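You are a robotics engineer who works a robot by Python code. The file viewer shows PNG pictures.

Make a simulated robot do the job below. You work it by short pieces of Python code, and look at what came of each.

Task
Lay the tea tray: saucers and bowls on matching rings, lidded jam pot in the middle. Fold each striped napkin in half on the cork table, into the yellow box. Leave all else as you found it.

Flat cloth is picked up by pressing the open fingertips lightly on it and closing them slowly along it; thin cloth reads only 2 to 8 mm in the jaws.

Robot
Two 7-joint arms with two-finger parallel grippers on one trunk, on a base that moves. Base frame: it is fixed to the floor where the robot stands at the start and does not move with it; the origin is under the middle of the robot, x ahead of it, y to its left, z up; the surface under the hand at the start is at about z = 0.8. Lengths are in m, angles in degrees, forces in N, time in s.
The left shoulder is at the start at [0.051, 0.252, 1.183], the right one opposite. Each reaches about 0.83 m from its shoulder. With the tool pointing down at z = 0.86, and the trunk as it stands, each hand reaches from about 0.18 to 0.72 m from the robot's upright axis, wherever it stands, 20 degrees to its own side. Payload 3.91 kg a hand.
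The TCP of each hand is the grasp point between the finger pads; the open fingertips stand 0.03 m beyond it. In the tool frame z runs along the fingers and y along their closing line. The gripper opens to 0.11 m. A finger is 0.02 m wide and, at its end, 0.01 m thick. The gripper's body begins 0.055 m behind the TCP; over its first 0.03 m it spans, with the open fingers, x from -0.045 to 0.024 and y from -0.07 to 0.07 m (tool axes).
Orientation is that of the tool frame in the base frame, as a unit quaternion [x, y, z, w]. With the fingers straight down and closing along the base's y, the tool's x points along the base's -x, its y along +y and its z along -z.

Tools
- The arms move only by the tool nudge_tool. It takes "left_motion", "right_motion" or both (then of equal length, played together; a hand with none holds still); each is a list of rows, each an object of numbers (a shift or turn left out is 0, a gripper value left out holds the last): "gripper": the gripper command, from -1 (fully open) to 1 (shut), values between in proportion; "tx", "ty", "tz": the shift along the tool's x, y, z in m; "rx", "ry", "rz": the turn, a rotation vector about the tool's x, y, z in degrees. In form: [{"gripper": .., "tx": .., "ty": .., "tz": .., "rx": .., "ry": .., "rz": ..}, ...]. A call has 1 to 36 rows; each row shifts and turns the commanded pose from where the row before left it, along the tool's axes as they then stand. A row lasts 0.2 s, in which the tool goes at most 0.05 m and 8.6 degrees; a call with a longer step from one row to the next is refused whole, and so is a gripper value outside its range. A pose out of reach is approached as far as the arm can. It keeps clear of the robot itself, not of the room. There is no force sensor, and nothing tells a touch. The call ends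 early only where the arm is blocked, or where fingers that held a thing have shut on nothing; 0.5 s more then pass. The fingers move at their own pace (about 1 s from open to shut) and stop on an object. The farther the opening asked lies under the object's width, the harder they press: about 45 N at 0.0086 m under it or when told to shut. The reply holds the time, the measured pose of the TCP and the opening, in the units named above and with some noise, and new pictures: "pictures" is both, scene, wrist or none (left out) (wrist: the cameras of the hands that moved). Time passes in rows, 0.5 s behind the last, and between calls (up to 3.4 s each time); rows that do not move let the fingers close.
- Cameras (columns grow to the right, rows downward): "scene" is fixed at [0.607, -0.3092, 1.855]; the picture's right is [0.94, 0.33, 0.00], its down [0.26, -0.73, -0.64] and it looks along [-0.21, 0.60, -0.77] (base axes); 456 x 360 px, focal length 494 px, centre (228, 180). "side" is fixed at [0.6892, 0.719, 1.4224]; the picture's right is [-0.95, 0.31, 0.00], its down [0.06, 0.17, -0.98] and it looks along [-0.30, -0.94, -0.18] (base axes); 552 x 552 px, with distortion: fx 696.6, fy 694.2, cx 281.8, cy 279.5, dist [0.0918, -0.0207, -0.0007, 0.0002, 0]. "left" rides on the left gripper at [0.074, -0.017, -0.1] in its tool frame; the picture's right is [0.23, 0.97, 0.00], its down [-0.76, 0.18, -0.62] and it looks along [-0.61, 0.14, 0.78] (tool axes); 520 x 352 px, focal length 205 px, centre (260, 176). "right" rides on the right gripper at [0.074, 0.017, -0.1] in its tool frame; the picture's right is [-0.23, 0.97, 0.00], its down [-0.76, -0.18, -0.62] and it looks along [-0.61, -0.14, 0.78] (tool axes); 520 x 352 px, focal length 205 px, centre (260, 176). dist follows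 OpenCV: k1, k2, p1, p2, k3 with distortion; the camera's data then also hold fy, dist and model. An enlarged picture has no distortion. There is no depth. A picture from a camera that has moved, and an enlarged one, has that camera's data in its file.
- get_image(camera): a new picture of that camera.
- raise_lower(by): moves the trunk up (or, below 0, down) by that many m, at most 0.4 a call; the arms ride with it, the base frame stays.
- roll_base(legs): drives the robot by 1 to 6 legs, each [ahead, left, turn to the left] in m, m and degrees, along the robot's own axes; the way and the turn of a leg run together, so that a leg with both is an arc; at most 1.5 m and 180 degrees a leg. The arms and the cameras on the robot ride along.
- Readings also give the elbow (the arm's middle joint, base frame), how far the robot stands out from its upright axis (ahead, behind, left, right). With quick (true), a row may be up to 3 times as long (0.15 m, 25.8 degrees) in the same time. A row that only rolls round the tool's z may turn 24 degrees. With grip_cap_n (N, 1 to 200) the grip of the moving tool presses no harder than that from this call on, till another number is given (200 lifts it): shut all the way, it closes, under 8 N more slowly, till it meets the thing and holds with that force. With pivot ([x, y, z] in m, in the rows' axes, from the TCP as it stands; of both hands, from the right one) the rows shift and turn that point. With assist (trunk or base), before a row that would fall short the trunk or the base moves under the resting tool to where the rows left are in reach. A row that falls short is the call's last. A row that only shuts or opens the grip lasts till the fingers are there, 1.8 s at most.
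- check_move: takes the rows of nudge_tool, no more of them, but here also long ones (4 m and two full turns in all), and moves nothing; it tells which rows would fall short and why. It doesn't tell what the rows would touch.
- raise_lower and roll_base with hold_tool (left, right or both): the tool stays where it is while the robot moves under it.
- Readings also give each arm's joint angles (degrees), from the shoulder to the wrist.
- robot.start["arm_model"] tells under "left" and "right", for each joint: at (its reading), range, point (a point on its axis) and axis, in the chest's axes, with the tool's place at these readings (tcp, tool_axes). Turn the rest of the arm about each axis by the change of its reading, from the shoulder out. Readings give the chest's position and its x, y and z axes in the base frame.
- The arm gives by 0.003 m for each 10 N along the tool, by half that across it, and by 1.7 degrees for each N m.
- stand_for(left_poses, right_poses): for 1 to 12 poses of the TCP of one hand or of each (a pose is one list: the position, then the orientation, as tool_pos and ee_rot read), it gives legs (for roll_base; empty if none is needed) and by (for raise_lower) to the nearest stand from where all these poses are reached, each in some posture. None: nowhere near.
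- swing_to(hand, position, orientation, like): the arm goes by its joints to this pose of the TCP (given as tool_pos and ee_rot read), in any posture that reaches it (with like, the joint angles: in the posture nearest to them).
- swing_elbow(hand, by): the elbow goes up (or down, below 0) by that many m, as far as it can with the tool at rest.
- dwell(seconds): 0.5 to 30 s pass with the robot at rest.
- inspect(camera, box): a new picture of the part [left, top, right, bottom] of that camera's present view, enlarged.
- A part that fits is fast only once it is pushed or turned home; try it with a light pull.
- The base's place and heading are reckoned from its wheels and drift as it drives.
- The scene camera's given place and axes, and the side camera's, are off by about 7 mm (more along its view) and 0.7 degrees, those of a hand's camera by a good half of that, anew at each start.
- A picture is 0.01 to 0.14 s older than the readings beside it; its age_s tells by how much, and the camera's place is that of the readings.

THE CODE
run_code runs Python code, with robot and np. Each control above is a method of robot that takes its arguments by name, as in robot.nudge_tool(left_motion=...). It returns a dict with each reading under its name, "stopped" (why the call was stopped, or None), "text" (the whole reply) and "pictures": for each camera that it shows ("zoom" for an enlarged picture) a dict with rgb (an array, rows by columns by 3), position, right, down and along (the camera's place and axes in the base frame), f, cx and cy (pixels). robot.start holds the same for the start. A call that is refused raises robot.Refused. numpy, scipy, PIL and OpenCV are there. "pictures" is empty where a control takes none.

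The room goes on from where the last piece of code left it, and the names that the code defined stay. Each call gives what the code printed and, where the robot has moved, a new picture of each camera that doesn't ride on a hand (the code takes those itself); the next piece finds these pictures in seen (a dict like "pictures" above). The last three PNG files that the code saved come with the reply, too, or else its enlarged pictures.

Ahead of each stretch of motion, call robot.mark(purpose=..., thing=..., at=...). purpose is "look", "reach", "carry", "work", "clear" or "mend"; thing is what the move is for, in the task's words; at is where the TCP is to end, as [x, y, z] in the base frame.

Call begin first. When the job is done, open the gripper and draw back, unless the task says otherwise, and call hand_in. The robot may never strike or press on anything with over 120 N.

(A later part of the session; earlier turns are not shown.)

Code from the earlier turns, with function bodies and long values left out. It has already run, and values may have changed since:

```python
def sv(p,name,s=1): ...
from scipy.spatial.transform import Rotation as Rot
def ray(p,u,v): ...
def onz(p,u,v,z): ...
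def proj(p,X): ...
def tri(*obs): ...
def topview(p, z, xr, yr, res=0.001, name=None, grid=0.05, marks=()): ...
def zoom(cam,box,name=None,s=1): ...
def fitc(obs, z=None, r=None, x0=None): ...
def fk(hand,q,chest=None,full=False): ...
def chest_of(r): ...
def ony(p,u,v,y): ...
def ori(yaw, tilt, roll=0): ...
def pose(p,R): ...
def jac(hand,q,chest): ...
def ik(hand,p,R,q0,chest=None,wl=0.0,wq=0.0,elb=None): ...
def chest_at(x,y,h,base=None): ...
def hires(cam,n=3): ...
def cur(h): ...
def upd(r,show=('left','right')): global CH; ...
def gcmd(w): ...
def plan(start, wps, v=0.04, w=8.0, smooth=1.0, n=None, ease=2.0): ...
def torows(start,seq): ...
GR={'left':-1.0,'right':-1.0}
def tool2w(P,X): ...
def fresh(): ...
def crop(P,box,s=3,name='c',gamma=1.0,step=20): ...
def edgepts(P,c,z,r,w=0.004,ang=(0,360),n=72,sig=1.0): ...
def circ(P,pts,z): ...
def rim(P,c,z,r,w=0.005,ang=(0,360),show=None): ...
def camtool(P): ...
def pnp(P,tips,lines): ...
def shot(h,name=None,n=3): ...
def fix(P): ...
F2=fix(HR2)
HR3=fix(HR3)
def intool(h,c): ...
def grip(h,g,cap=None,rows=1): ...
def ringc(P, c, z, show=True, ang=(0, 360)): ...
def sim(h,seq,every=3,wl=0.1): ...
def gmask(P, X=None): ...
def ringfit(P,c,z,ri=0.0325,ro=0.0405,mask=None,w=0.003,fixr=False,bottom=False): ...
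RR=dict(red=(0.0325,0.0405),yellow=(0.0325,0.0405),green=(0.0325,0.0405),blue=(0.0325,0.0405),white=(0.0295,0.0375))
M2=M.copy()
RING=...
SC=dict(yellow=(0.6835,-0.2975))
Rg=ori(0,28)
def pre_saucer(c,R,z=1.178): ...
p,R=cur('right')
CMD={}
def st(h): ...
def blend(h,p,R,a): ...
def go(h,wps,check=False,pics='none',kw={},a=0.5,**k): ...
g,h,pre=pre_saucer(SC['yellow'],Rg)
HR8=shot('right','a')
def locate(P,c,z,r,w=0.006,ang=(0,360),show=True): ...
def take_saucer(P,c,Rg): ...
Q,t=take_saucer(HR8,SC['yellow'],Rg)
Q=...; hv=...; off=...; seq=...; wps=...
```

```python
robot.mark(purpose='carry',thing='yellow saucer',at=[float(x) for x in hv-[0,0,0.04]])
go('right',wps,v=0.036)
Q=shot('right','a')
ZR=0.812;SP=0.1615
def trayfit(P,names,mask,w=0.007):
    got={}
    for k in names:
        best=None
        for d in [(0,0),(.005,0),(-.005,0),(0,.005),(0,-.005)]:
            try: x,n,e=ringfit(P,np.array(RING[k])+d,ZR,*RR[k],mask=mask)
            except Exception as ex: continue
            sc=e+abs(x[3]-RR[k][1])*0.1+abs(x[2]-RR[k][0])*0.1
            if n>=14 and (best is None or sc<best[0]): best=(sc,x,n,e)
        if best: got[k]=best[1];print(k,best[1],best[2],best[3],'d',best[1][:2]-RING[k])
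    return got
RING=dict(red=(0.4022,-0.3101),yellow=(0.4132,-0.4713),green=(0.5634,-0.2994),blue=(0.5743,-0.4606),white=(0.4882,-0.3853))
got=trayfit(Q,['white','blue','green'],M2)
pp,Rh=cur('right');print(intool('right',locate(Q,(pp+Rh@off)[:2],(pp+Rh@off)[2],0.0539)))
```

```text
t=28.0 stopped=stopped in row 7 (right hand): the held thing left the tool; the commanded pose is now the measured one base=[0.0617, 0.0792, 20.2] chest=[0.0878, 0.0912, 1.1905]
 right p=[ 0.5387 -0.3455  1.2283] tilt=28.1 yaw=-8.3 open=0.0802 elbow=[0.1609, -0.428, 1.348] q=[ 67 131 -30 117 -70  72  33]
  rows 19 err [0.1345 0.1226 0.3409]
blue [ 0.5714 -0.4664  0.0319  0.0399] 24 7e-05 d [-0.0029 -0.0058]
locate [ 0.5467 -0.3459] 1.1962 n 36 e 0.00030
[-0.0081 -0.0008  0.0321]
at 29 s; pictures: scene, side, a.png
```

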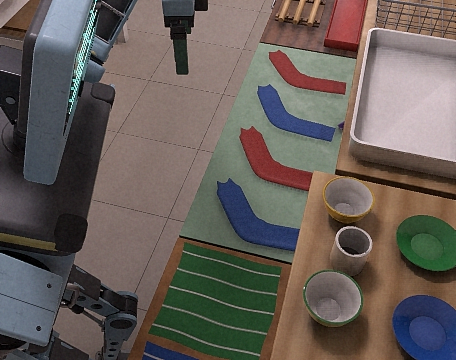

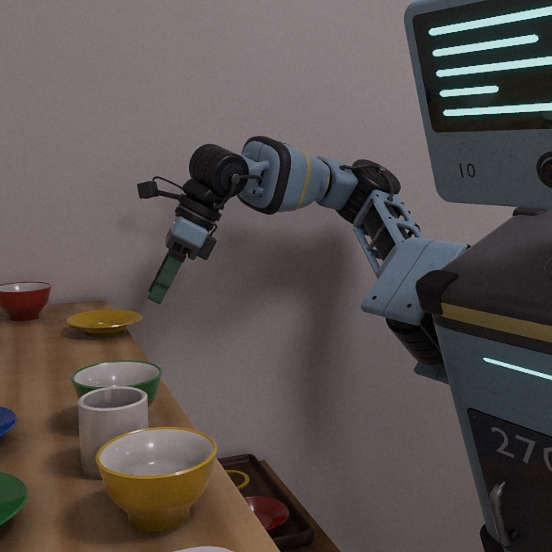

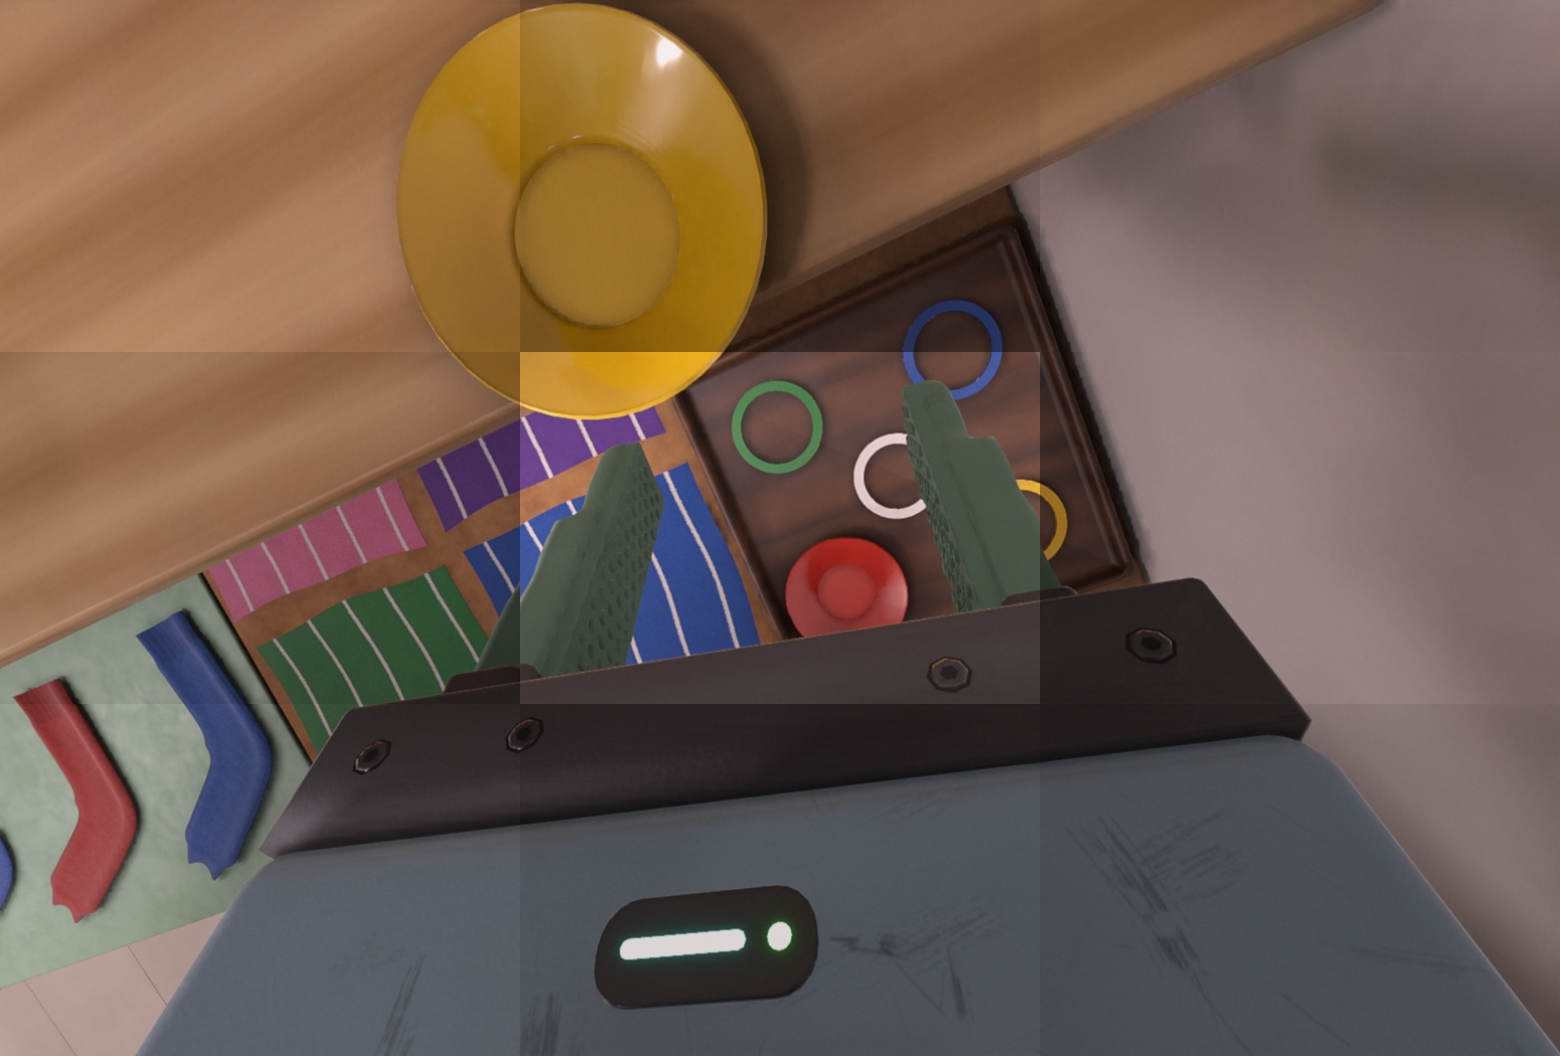

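```python
c=locate(Q,(0.632,-0.30),1.179,0.0539,w=0.012)
print('shelf edge',onz(Q,800,282,1.159),onz(Q,450,430,1.159))
def pre_saucer(c,R,z=1.178,clear=0.0025):
    t=np.arccos(-R[2,2]);d=(0.0203-clear-0.0097*np.sin(t))/np.cos(t)
    g=np.array([c[0],c[1],z])-R@[0,0,0.03-d];h=np.array([R[0,2],R[1,2],0]);h/=np.linalg.norm(h)
    return g,h,g-0.022*h+[0,0,0.030]
Rg=ori(-8,22);g,h,pre=pre_saucer(c,Rg,c[2]);print(g,pre)
robot.mark(purpose='mend',thing='yellow saucer',at=[float(x) for x in g])
p,R=cur('right')
go('right',[((p+pre)/2+[0,0,0.005],ori(-8,25),-1.0,0.014),(pre,Rg,-1.0,0.014)])
Q=shot('right','a');c=locate(Q,c[:2],1.179,0.0539);print(intool('right',c))
```

```text
locate [ 0.6296 -0.3131] 1.1788 n 65 e 0.00009
shelf edge [ 0.5968 -0.3664  1.159 ] [ 0.5947 -0.2394  1.159 ]
[ 0.6242 -0.3123  1.1925] [ 0.6024 -0.3092  1.2225]
t=31.4 stopped=None base=[0.0617, 0.0792, 20.2] chest=[0.0879, 0.0913, 1.1905]
 right p=[ 0.6024 -0.3094  1.2223] tilt=22.0 yaw=-8.1 open=0.1099 elbow=[0.2471, -0.4131, 1.3661] q=[ 44 125 -12 106 -68  75  36]
  rows 8 err [ 0.     -0.0002 -0.0002]
locate [ 0.6298 -0.3126] 1.1797 n 68 e 0.00019
[ 0.0096 -0.0008  0.0498]
at 31 s; pictures: scene, side, a.png
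```

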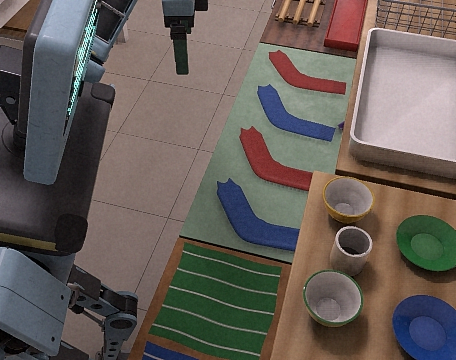

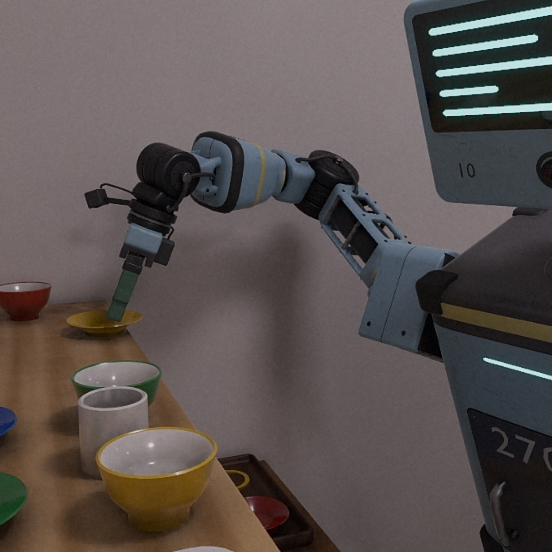

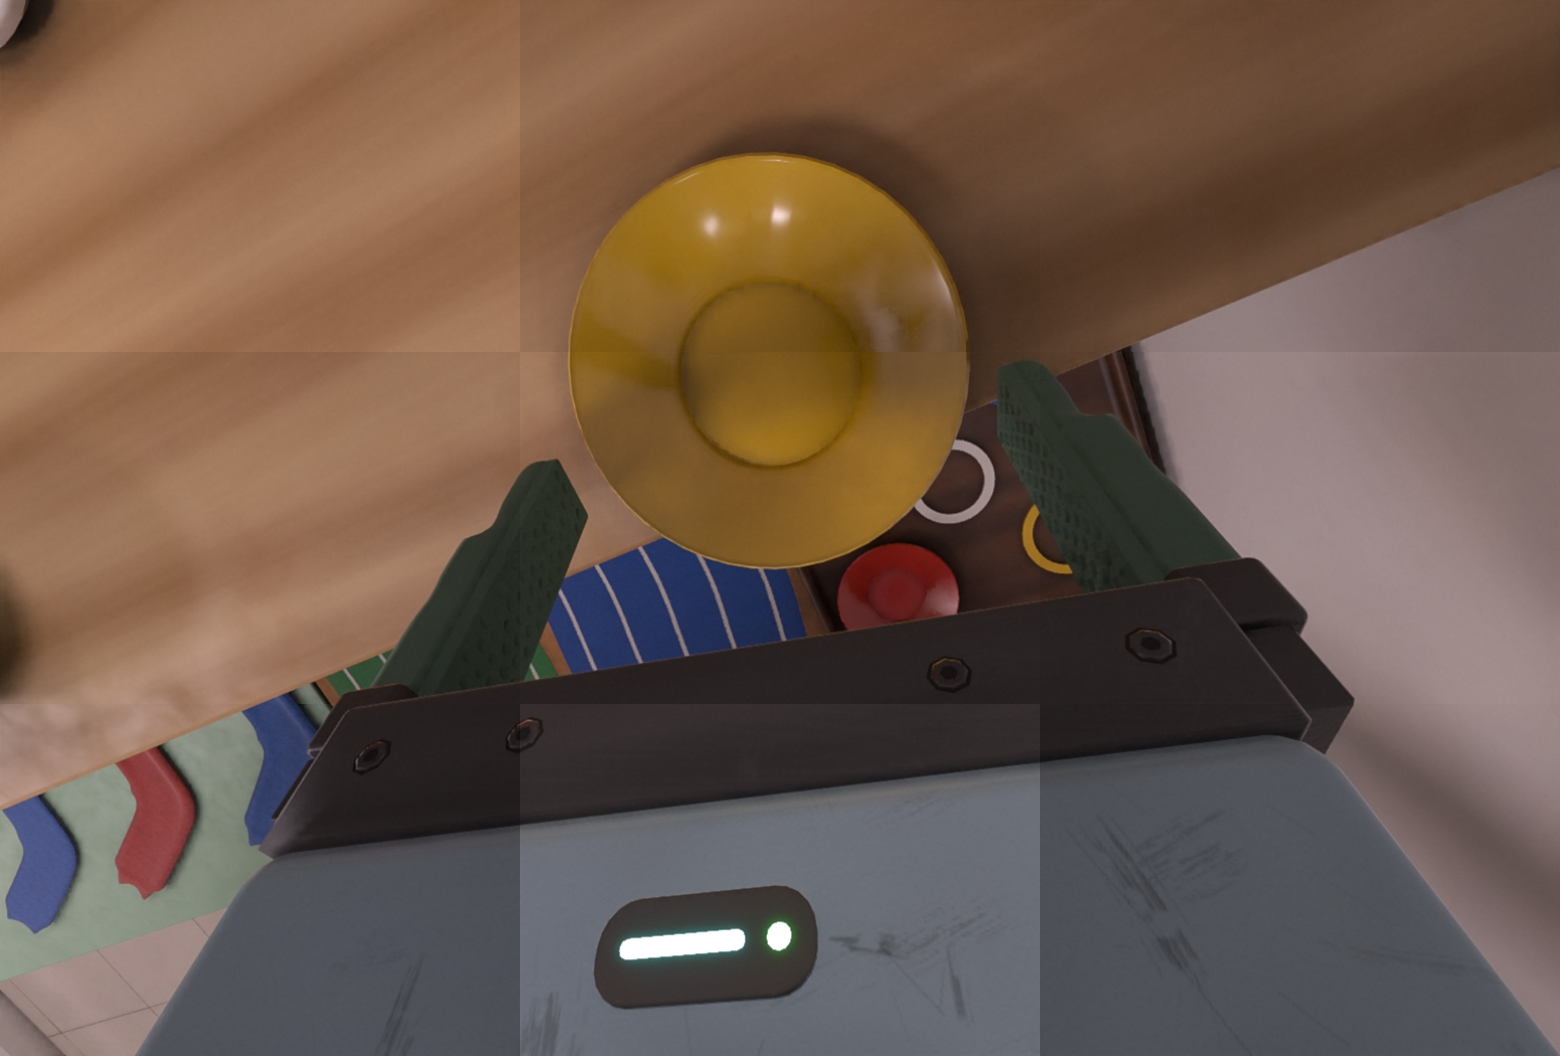

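```python
def held(r=0.0539,t=None,name=None):
    Q=shot('right',name);pp,Rh=cur('right');e=pp+Rh@t
    c=locate(Q,e[:2],e[2],r,w=0.004);o=intool('right',c);print('held in tool',o);return Q,o
Q,t=take_saucer(Q,c,Rg)
zoom('side',[40,260,160,380],'b',2)
if abs(t[0])<0.004 and 0.011<t[2]<0.019:
    grip('right',1.0,cap=25);Q,o1=held(t=t)
    p0=st('right')[0]
    go('right',[(p0+[0,0,0.012],Rg,None,0.006)],ease=1.6)
    Q,off=held(t=o1,name='a');zoom('side',[40,260,160,380],'c',2)
else: sv(Q,'a')
```

```text
locate [ 0.6298 -0.3126] 1.1797 n 68 e 0.00020
t=33.3 stopped=None base=[0.0617, 0.0792, 20.2] chest=[0.0873, 0.0914, 1.1906]
 right p=[ 0.6233 -0.3112  1.1949] tilt=21.9 yaw=-8.3 open=0.1099 elbow=[0.267, -0.414, 1.358] q=[ 39 123 -12 105 -71  72  37]
  rows 8 err [-0.001   0.0006  0.0016]
locate [ 0.6303 -0.3123] 1.1799 n 64 e 0.00016
moved [0.0005 0.0003 0.0002] in tool [ 0.001  -0.0001  0.0166]
t=34.0 stopped=None base=[0.0617, 0.0792, 20.2] chest=[0.0875, 0.0914, 1.1905]
 right p=[ 0.6241 -0.3121  1.1949] tilt=21.9 yaw=-8.3 open=0.1063 elbow=[0.268, -0.4139, 1.357] q=[ 39 122 -12 105 -71  72  36]
locate [ 0.6304 -0.313 ] 1.18 n 61 e 0.00014
held in tool [ 0.0003 -0.0001  0.0162]
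t=35.1 stopped=None base=[0.0617, 0.0792, 20.2] chest=[0.088, 0.0912, 1.1905]
 right p=[ 0.6246 -0.3116  1.2052] tilt=22.2 yaw=-7.8 open=0.1063 elbow=[0.2661, -0.4129, 1.3591] q=[ 39 123 -11 104 -70  73  36]
  rows 4 err [ 0.0008 -0.0001 -0.0009]
locate [ 0.6311 -0.3121] 1.1903 n 58 e 0.00011
held in tool [ 0.0004 -0.0003  0.0163]
at 35 s; pictures: scene, side, b.png, a.png, c.png
```

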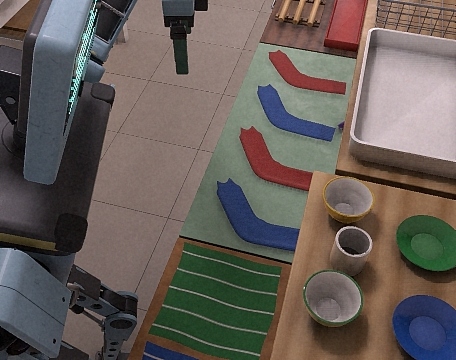

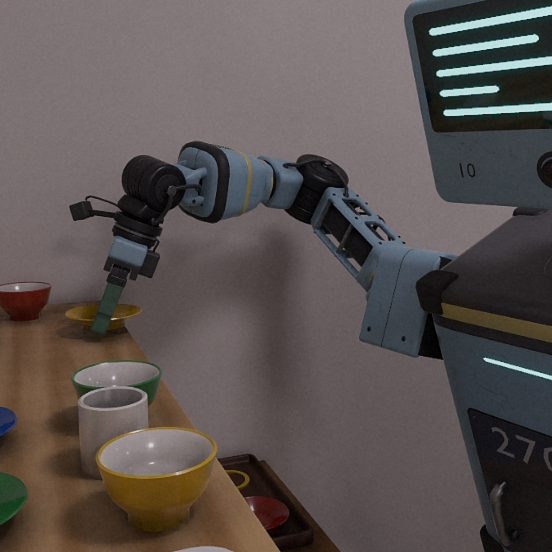

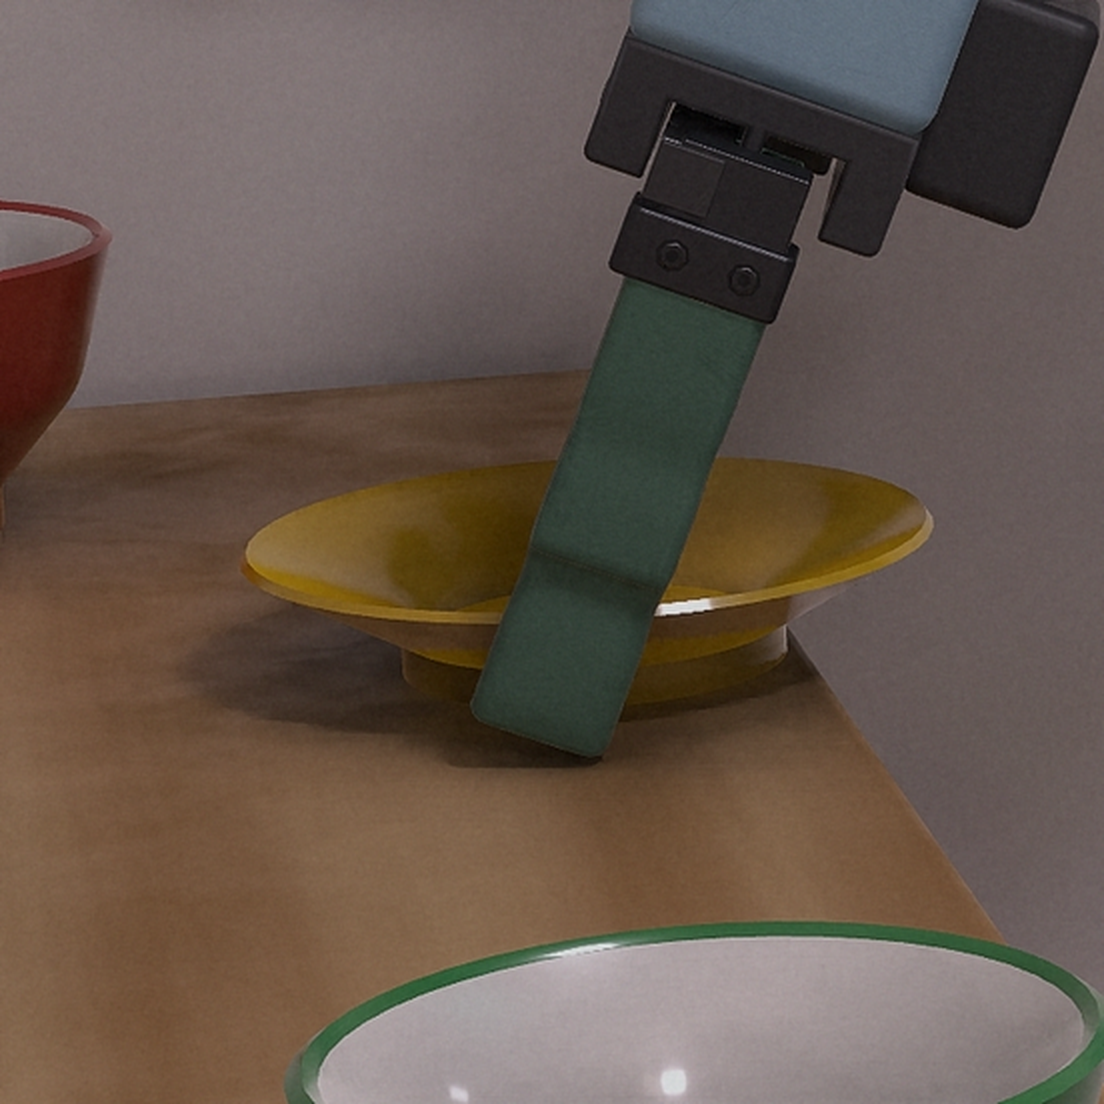

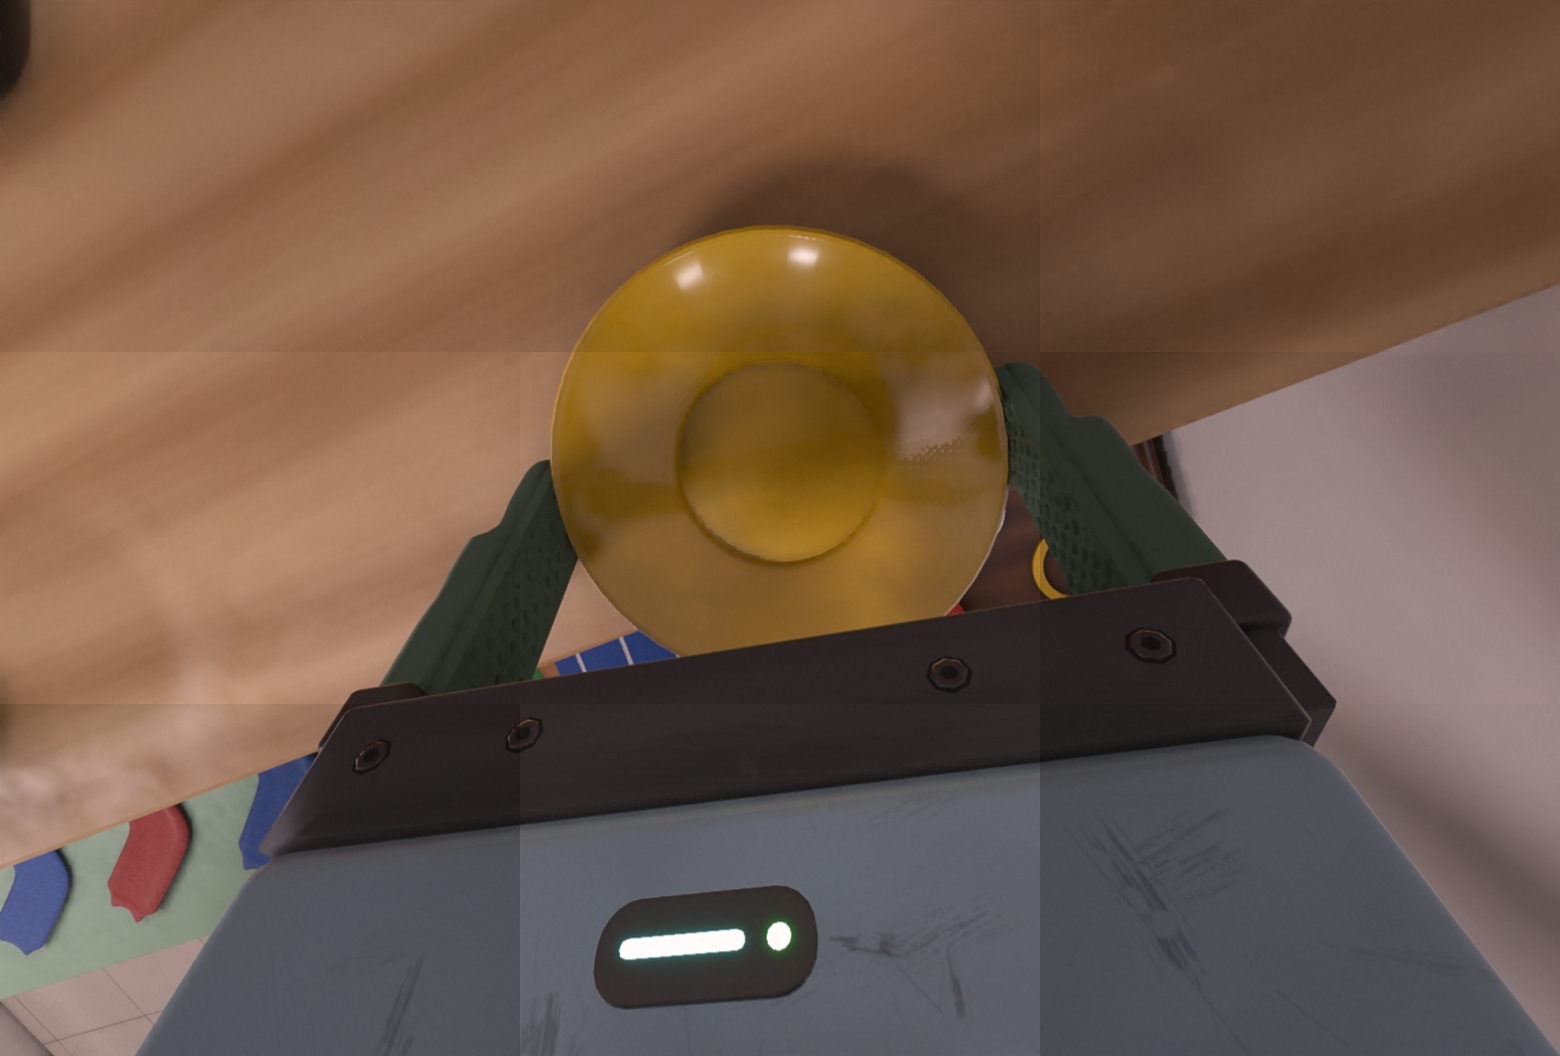

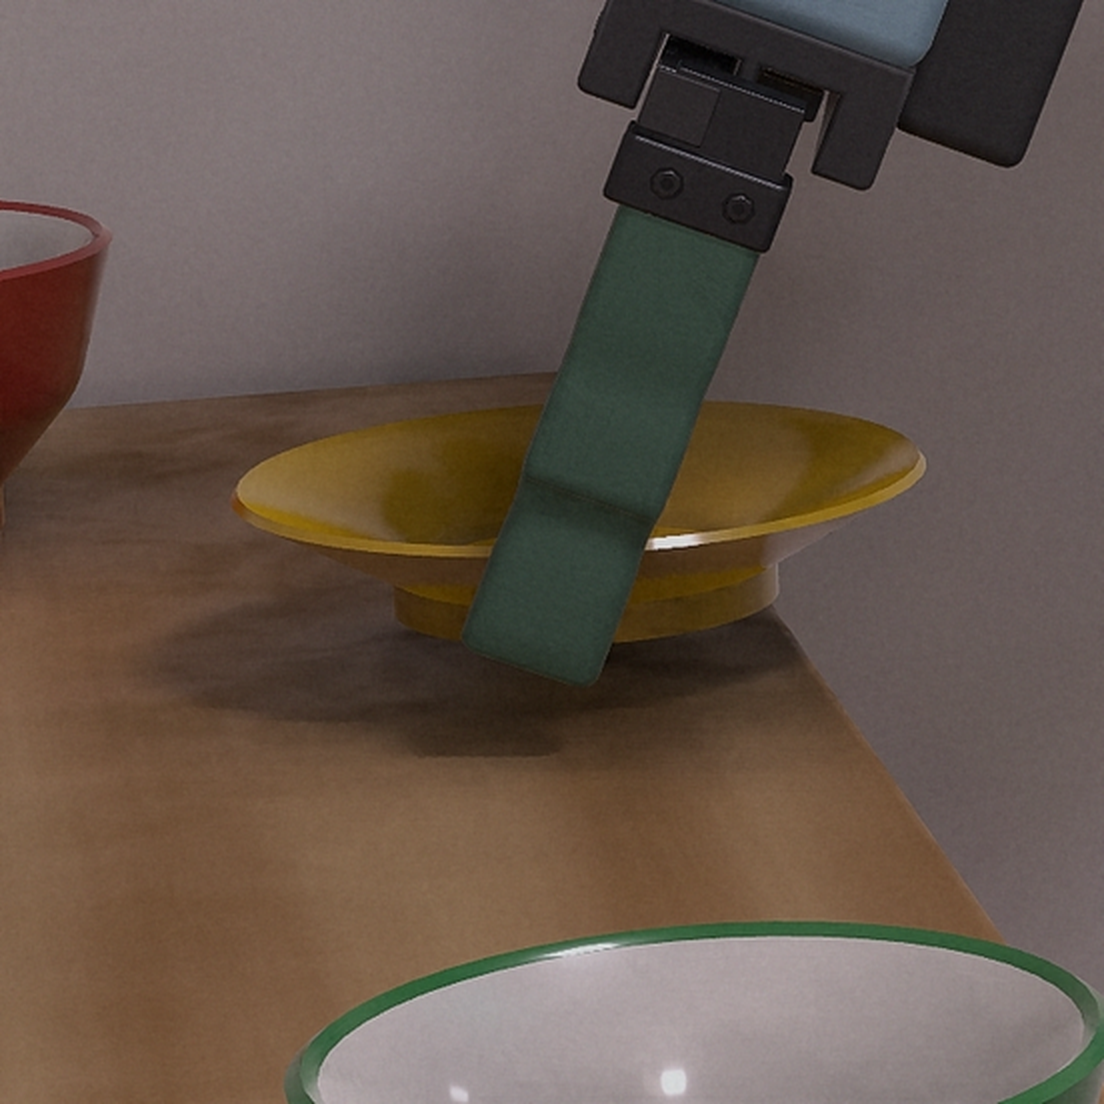

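```python
p0=st('right')[0];Rp=ori(-28,22);hv=np.array([*RING['yellow'],0.8284+0.045])-Rp@off
wps=[((0.51,-0.36,1.215),ori(-13,22)),((0.455,-0.43,1.05),ori(-22,22)),(hv,Rp)]
go('right',wps,check=True,v=0.032,ease=3)
robot.mark(purpose='carry',thing='yellow saucer',at=[float(x) for x in hv-[0,0,0.045]])
r=go('right',wps,v=0.032,ease=3)
Q,off=held(t=off,name='a')
got=trayfit(Q,['white','blue','green'],M2)
```

```text
19 rows: every row is in reach
t=39.2 stopped=None base=[0.0617, 0.0792, 20.2] chest=[0.0878, 0.0912, 1.1906]
 right p=[ 0.4084 -0.4677  0.8871] tilt=21.9 yaw=-27.9 open=0.1063 elbow=[0.113, -0.4529, 1.2658] q=[  85  132 -107  124 -120   34   58]
  rows 19 err [ 0.0011  0.0008 -0.0013]
locate [ 0.4142 -0.4704] 0.8723 n 62 e 0.00013
held in tool [ 0.0004 -0.0003  0.0162]
white [ 0.4875 -0.3865  0.0289  0.0374] 74 5e-05 d [-0.0007 -0.0012]
blue [ 0.5735 -0.4616  0.0321  0.0403] 55 7e-05 d [-0.0008 -0.001 ]
green [ 0.5628 -0.3014  0.0319  0.0402] 96 0.00011 d [-0.0006 -0.002 ]
at 39 s; pictures: scene, side, a.png
```

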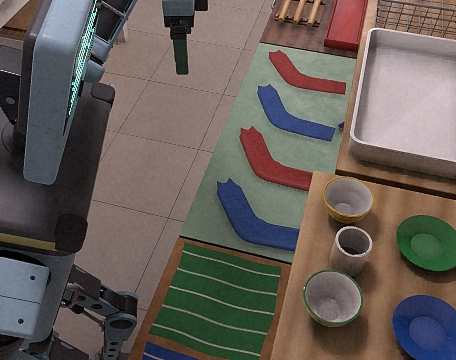

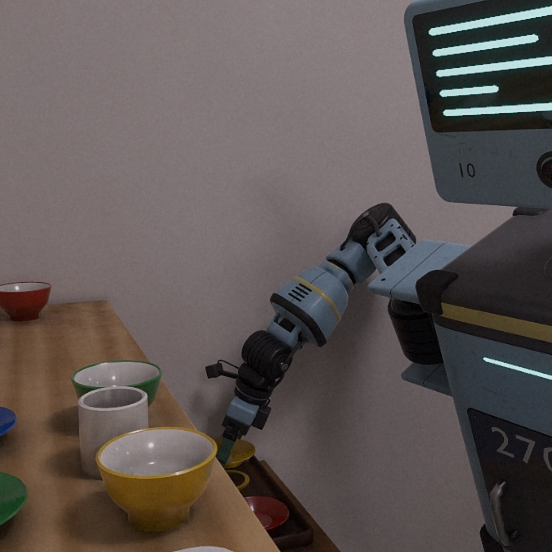

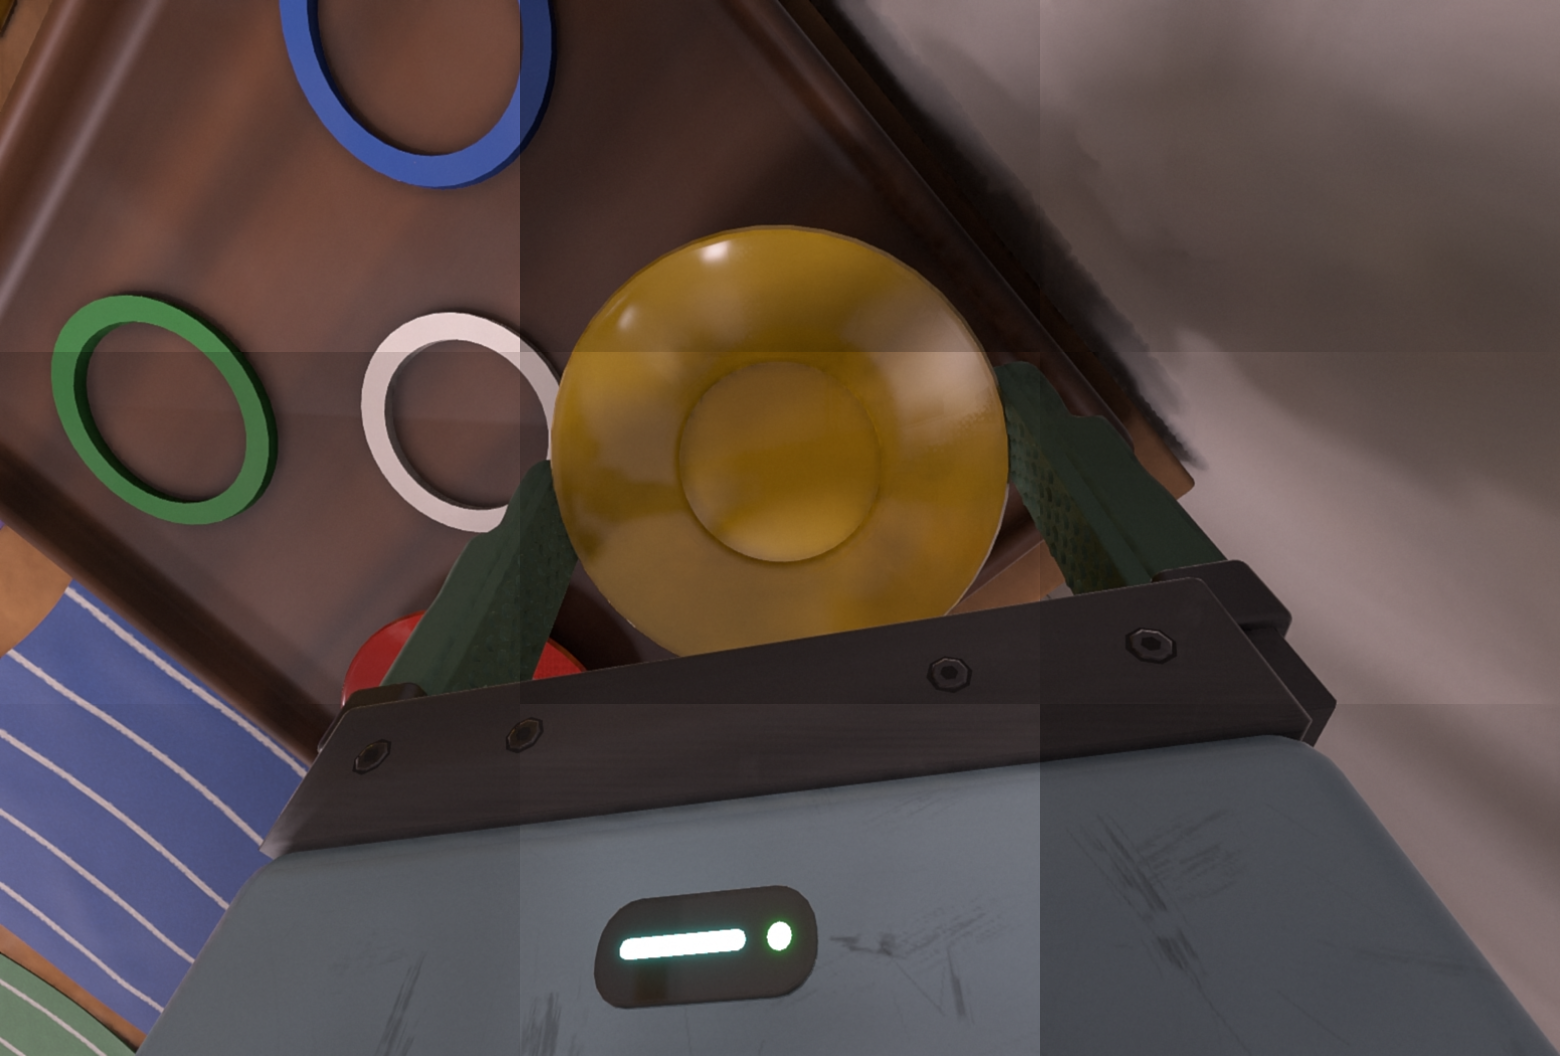

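```python
def setdown(c,off,Rp,slow=0.010):
    CMD['right']=cur('right')
    g=np.array(c)-Rp@off
    go('right',[(g+[0,0,slow],Rp,None,0.014),(g,Rp,None,0.005)],ease=1.6,a=0.0)
    return g
g=setdown([0.4123,-0.4719,0.8280],off,Rp)
Q,o2=held(t=off,name='a');got=trayfit(Q,['white'],M2)
zoom('side',[200,430,320,552],'b',2)
```

```text
t=40.8 stopped=None base=[0.0617, 0.0792, 20.2] chest=[0.0873, 0.0918, 1.1907]
 right p=[ 0.4063 -0.4693  0.8452] tilt=22.1 yaw=-27.8 open=0.1063 elbow=[0.1249, -0.462, 1.237] q=[  90  128 -116  120 -130   33   64]
  rows 7 err [-0.0002 -0.0001  0.0024]
locate [ 0.4124 -0.4719] 0.83 n 64 e 0.00013
held in tool [ 0.0004 -0.0005  0.0166]
white [ 0.4881 -0.3858  0.0291  0.0375] 94 9e-05 d [-0.0001 -0.0005]
at 41 s; pictures: scene, side, a.png, b.png
```

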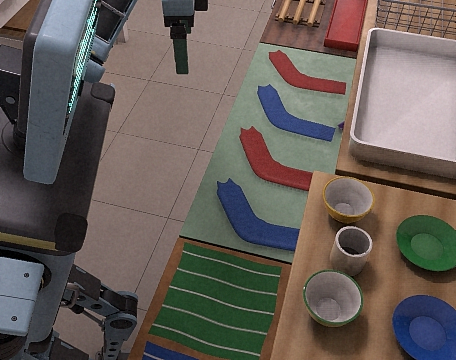

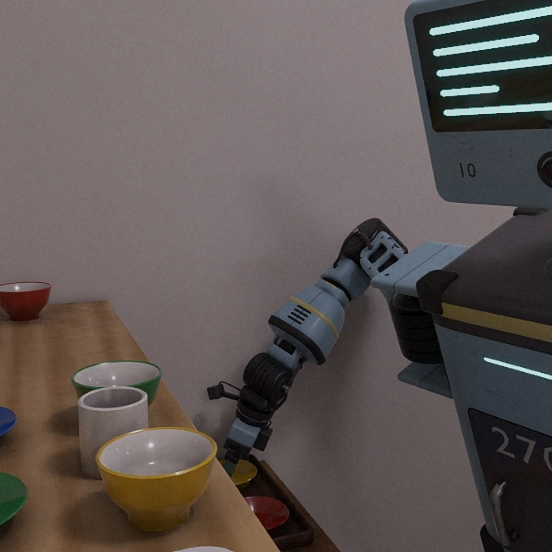

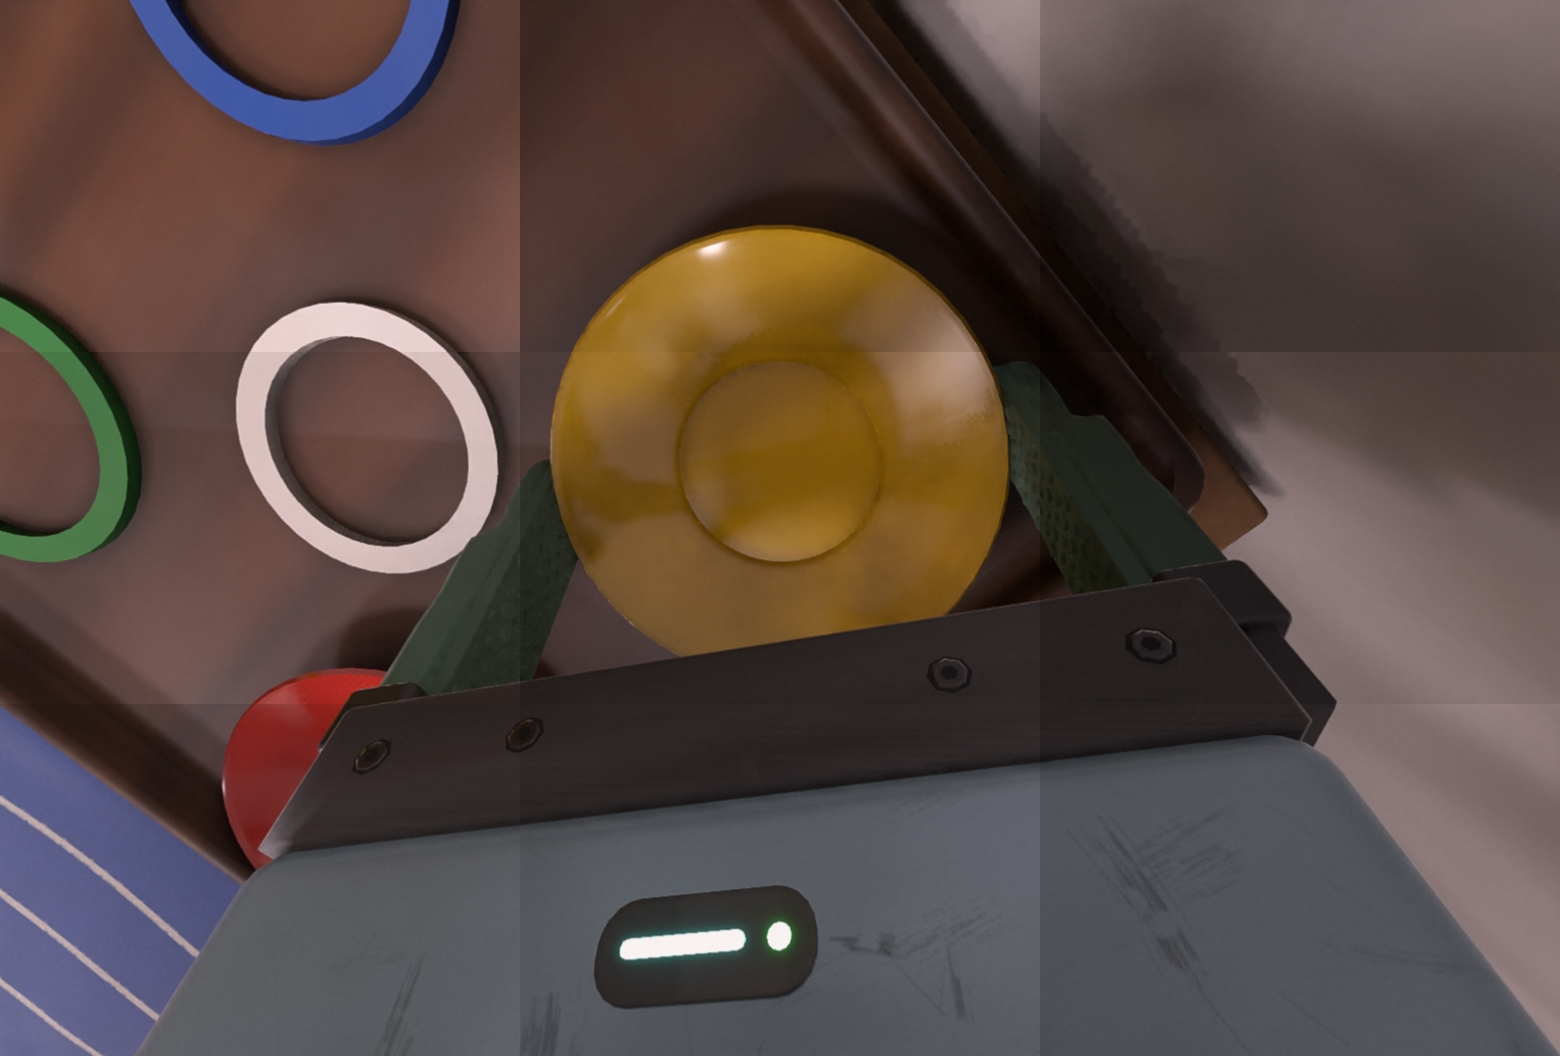

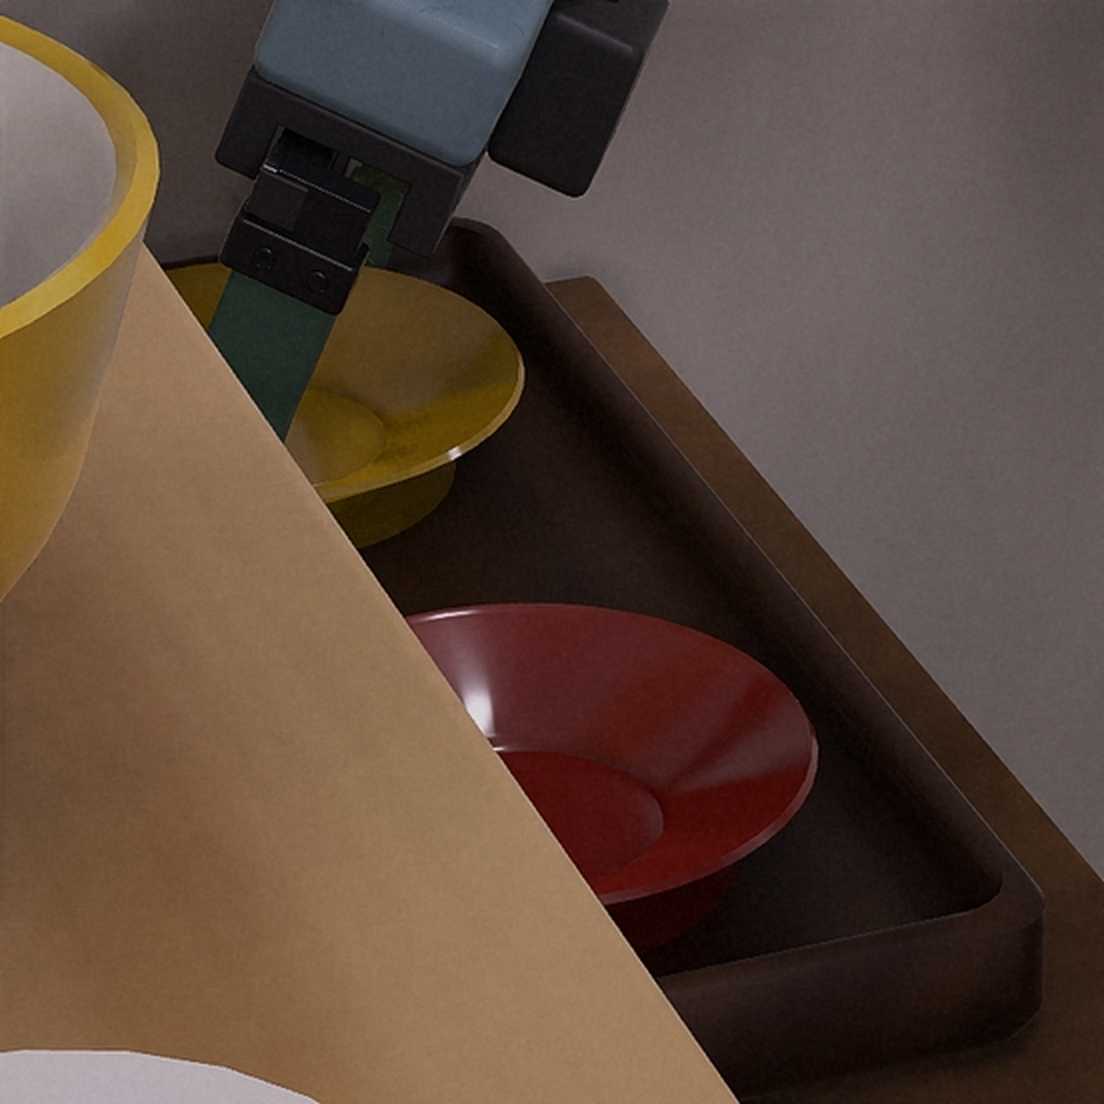

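```python
def pre_saucer(c,R,z=1.178,clear=0.0055):
    t=np.arccos(-R[2,2]);d=(0.0203-clear-0.0097*np.sin(t))/np.cos(t)
    g=np.array([c[0],c[1],z])-R@[0,0,0.03-d];h=np.array([R[0,2],R[1,2],0]);h/=np.linalg.norm(h)
    return g,h,g-0.022*h+[0,0,0.030]
for P in (F2,HR3): cb=locate(P,(0.789,0.062),1.178,0.0539)
cg=locate(F2,(0.776,0.215),1.178,0.0539)
robot.mark(purpose='clear',thing='yellow saucer',at=[0.407,-0.469,0.88])
p,R=st('right')[:2]
go('right',[(p+[0,0,0.002],R,-1.0)],ease=0,n=1,a=0.0)
p,R=st('right')[:2]
SC['blue']=(0.789,0.063);Rg=ori(15,25);g,h,pre=pre_saucer(SC['blue'],Rg,1.179)
wps=[(p+[0,0,0.035],R,None,0.015),((0.46,-0.38,1.06),ori(-15,23)),((0.515,-0.23,1.255),ori(0,25)),((0.705,0.025,1.275),Rg),(pre,Rg,None,0.022)]
seq=go('right',wps,check=True);sim('right',seq,4)
Q=shot('right');print(locate(Q,(0.4124,-0.4719),0.829,0.0539))
```

```text
locate [0.7875 0.0587] 1.1801 n 65 e 0.00020
locate [0.7868 0.0592] 1.1801 n 64 e 0.00025
locate [0.7745 0.212 ] 1.1784 n 43 e 0.00011
t=41.3 stopped=None base=[0.0617, 0.0792, 20.2] chest=[0.0878, 0.0912, 1.1906]
 right p=[ 0.4065 -0.4693  0.8452] tilt=22.1 yaw=-27.9 open=0.1099 elbow=[0.1249, -0.462, 1.237] q=[  90  128 -116  121 -130   33   64]
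  rows 1 err [ 0.     -0.0001  0.0004]
28 rows: every row is in reach
0 [ 0.4065 -0.4692  0.8469] [  90  128 -115  121 -129   33   64] 0.0 0.0 [ 0.1256 -0.4615  1.24  ]
4 [ 0.4226 -0.4423  0.9342] [  79  135  -96  130 -113   37   54] 0.0 0.0 [ 0.1119 -0.4434  1.2954]
8 [ 0.4624 -0.3729  1.0688] [ 79 138 -65 135 -87  56  41] 0.0 0.0 [ 0.1007 -0.4303  1.3192]
12 [ 0.4967 -0.2798  1.1902] [ 73 128 -29 131 -71  76  44] 0.0 0.0 [ 0.1622 -0.4405  1.3243]
16 [ 0.5586 -0.1715  1.2596] [ 37 130   9 118 -62  74  46] 0.0 0.0 [ 0.2544 -0.3862  1.3993]
20 [ 0.6521 -0.046   1.2694] [  4 142  32  98 -58  68  43] 0.0 0.0 [ 0.3591 -0.2833  1.434 ]
24 [0.7309 0.0392 1.2518] [-24 147  59  75 -70  76  40] 0.0 0.0 [ 0.4546 -0.213   1.3761]
27 [0.7603 0.0553 1.2255] [-40 147  80  69 -86  84  40] 0.0001 0.0 [ 0.4932 -0.1953  1.3164]
locate [ 0.4124 -0.4721] 0.83 n 61 e 0.00013
[ 0.4124 -0.4721  0.83  ]
at 41 s; pictures: scene, side, 290_zoom.png, 291_zoom.png, 292_zoom.png
```

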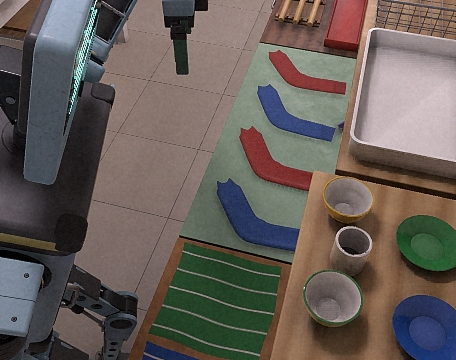

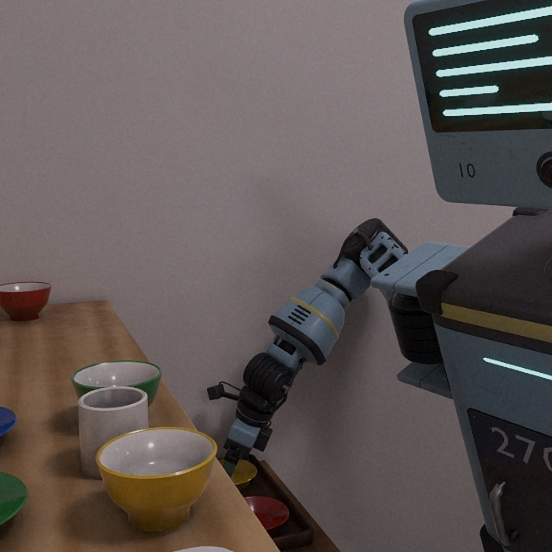

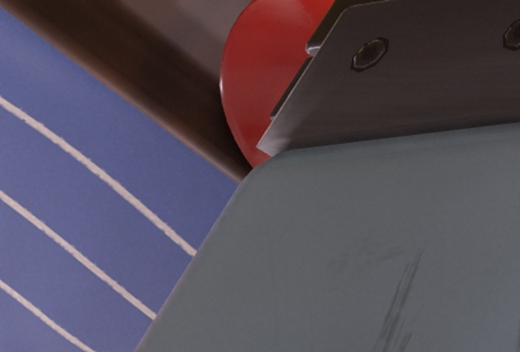

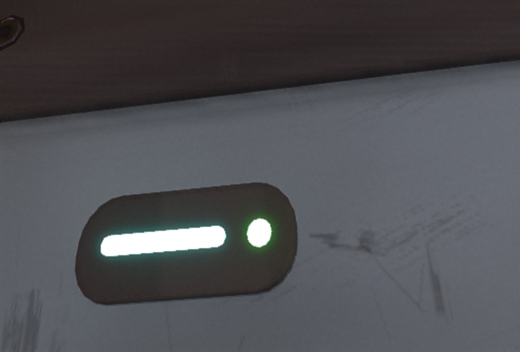

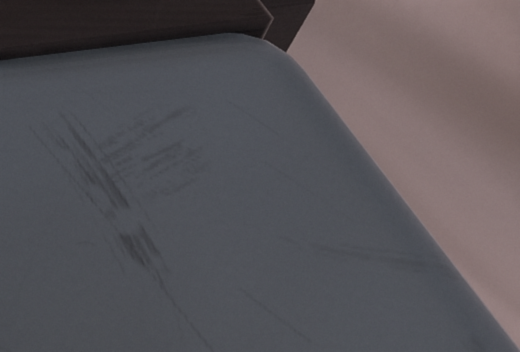

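```python
SC['blue']=(0.7865,0.060);g,h,pre=pre_saucer(SC['blue'],Rg,1.1795)
wps[-1]=(pre,Rg,None,0.022)
robot.mark(purpose='reach',thing='blue saucer',at=[float(x) for x in g])
go('right',wps,a=1.0)
Q=shot('right','a');c=locate(Q,SC['blue'],1.179,0.0539);print(intool('right',c))
```

```text
t=47.4 stopped=None base=[0.0616, 0.0792, 20.2] chest=[0.088, 0.0914, 1.1897]
 right p=[0.7569 0.0515 1.2268] tilt=25.0 yaw=15.1 open=0.1099 elbow=[0.487, -0.2001, 1.328] q=[-37 147  75  70 -82  82  40]
  rows 28 err [-0.0009 -0.0008  0.0008]
locate [0.7841 0.0668] 1.1775 n 72 e 0.00016
[ 0.0066 -0.0075  0.0575]
at 47 s; pictures: scene, side, a.png
```

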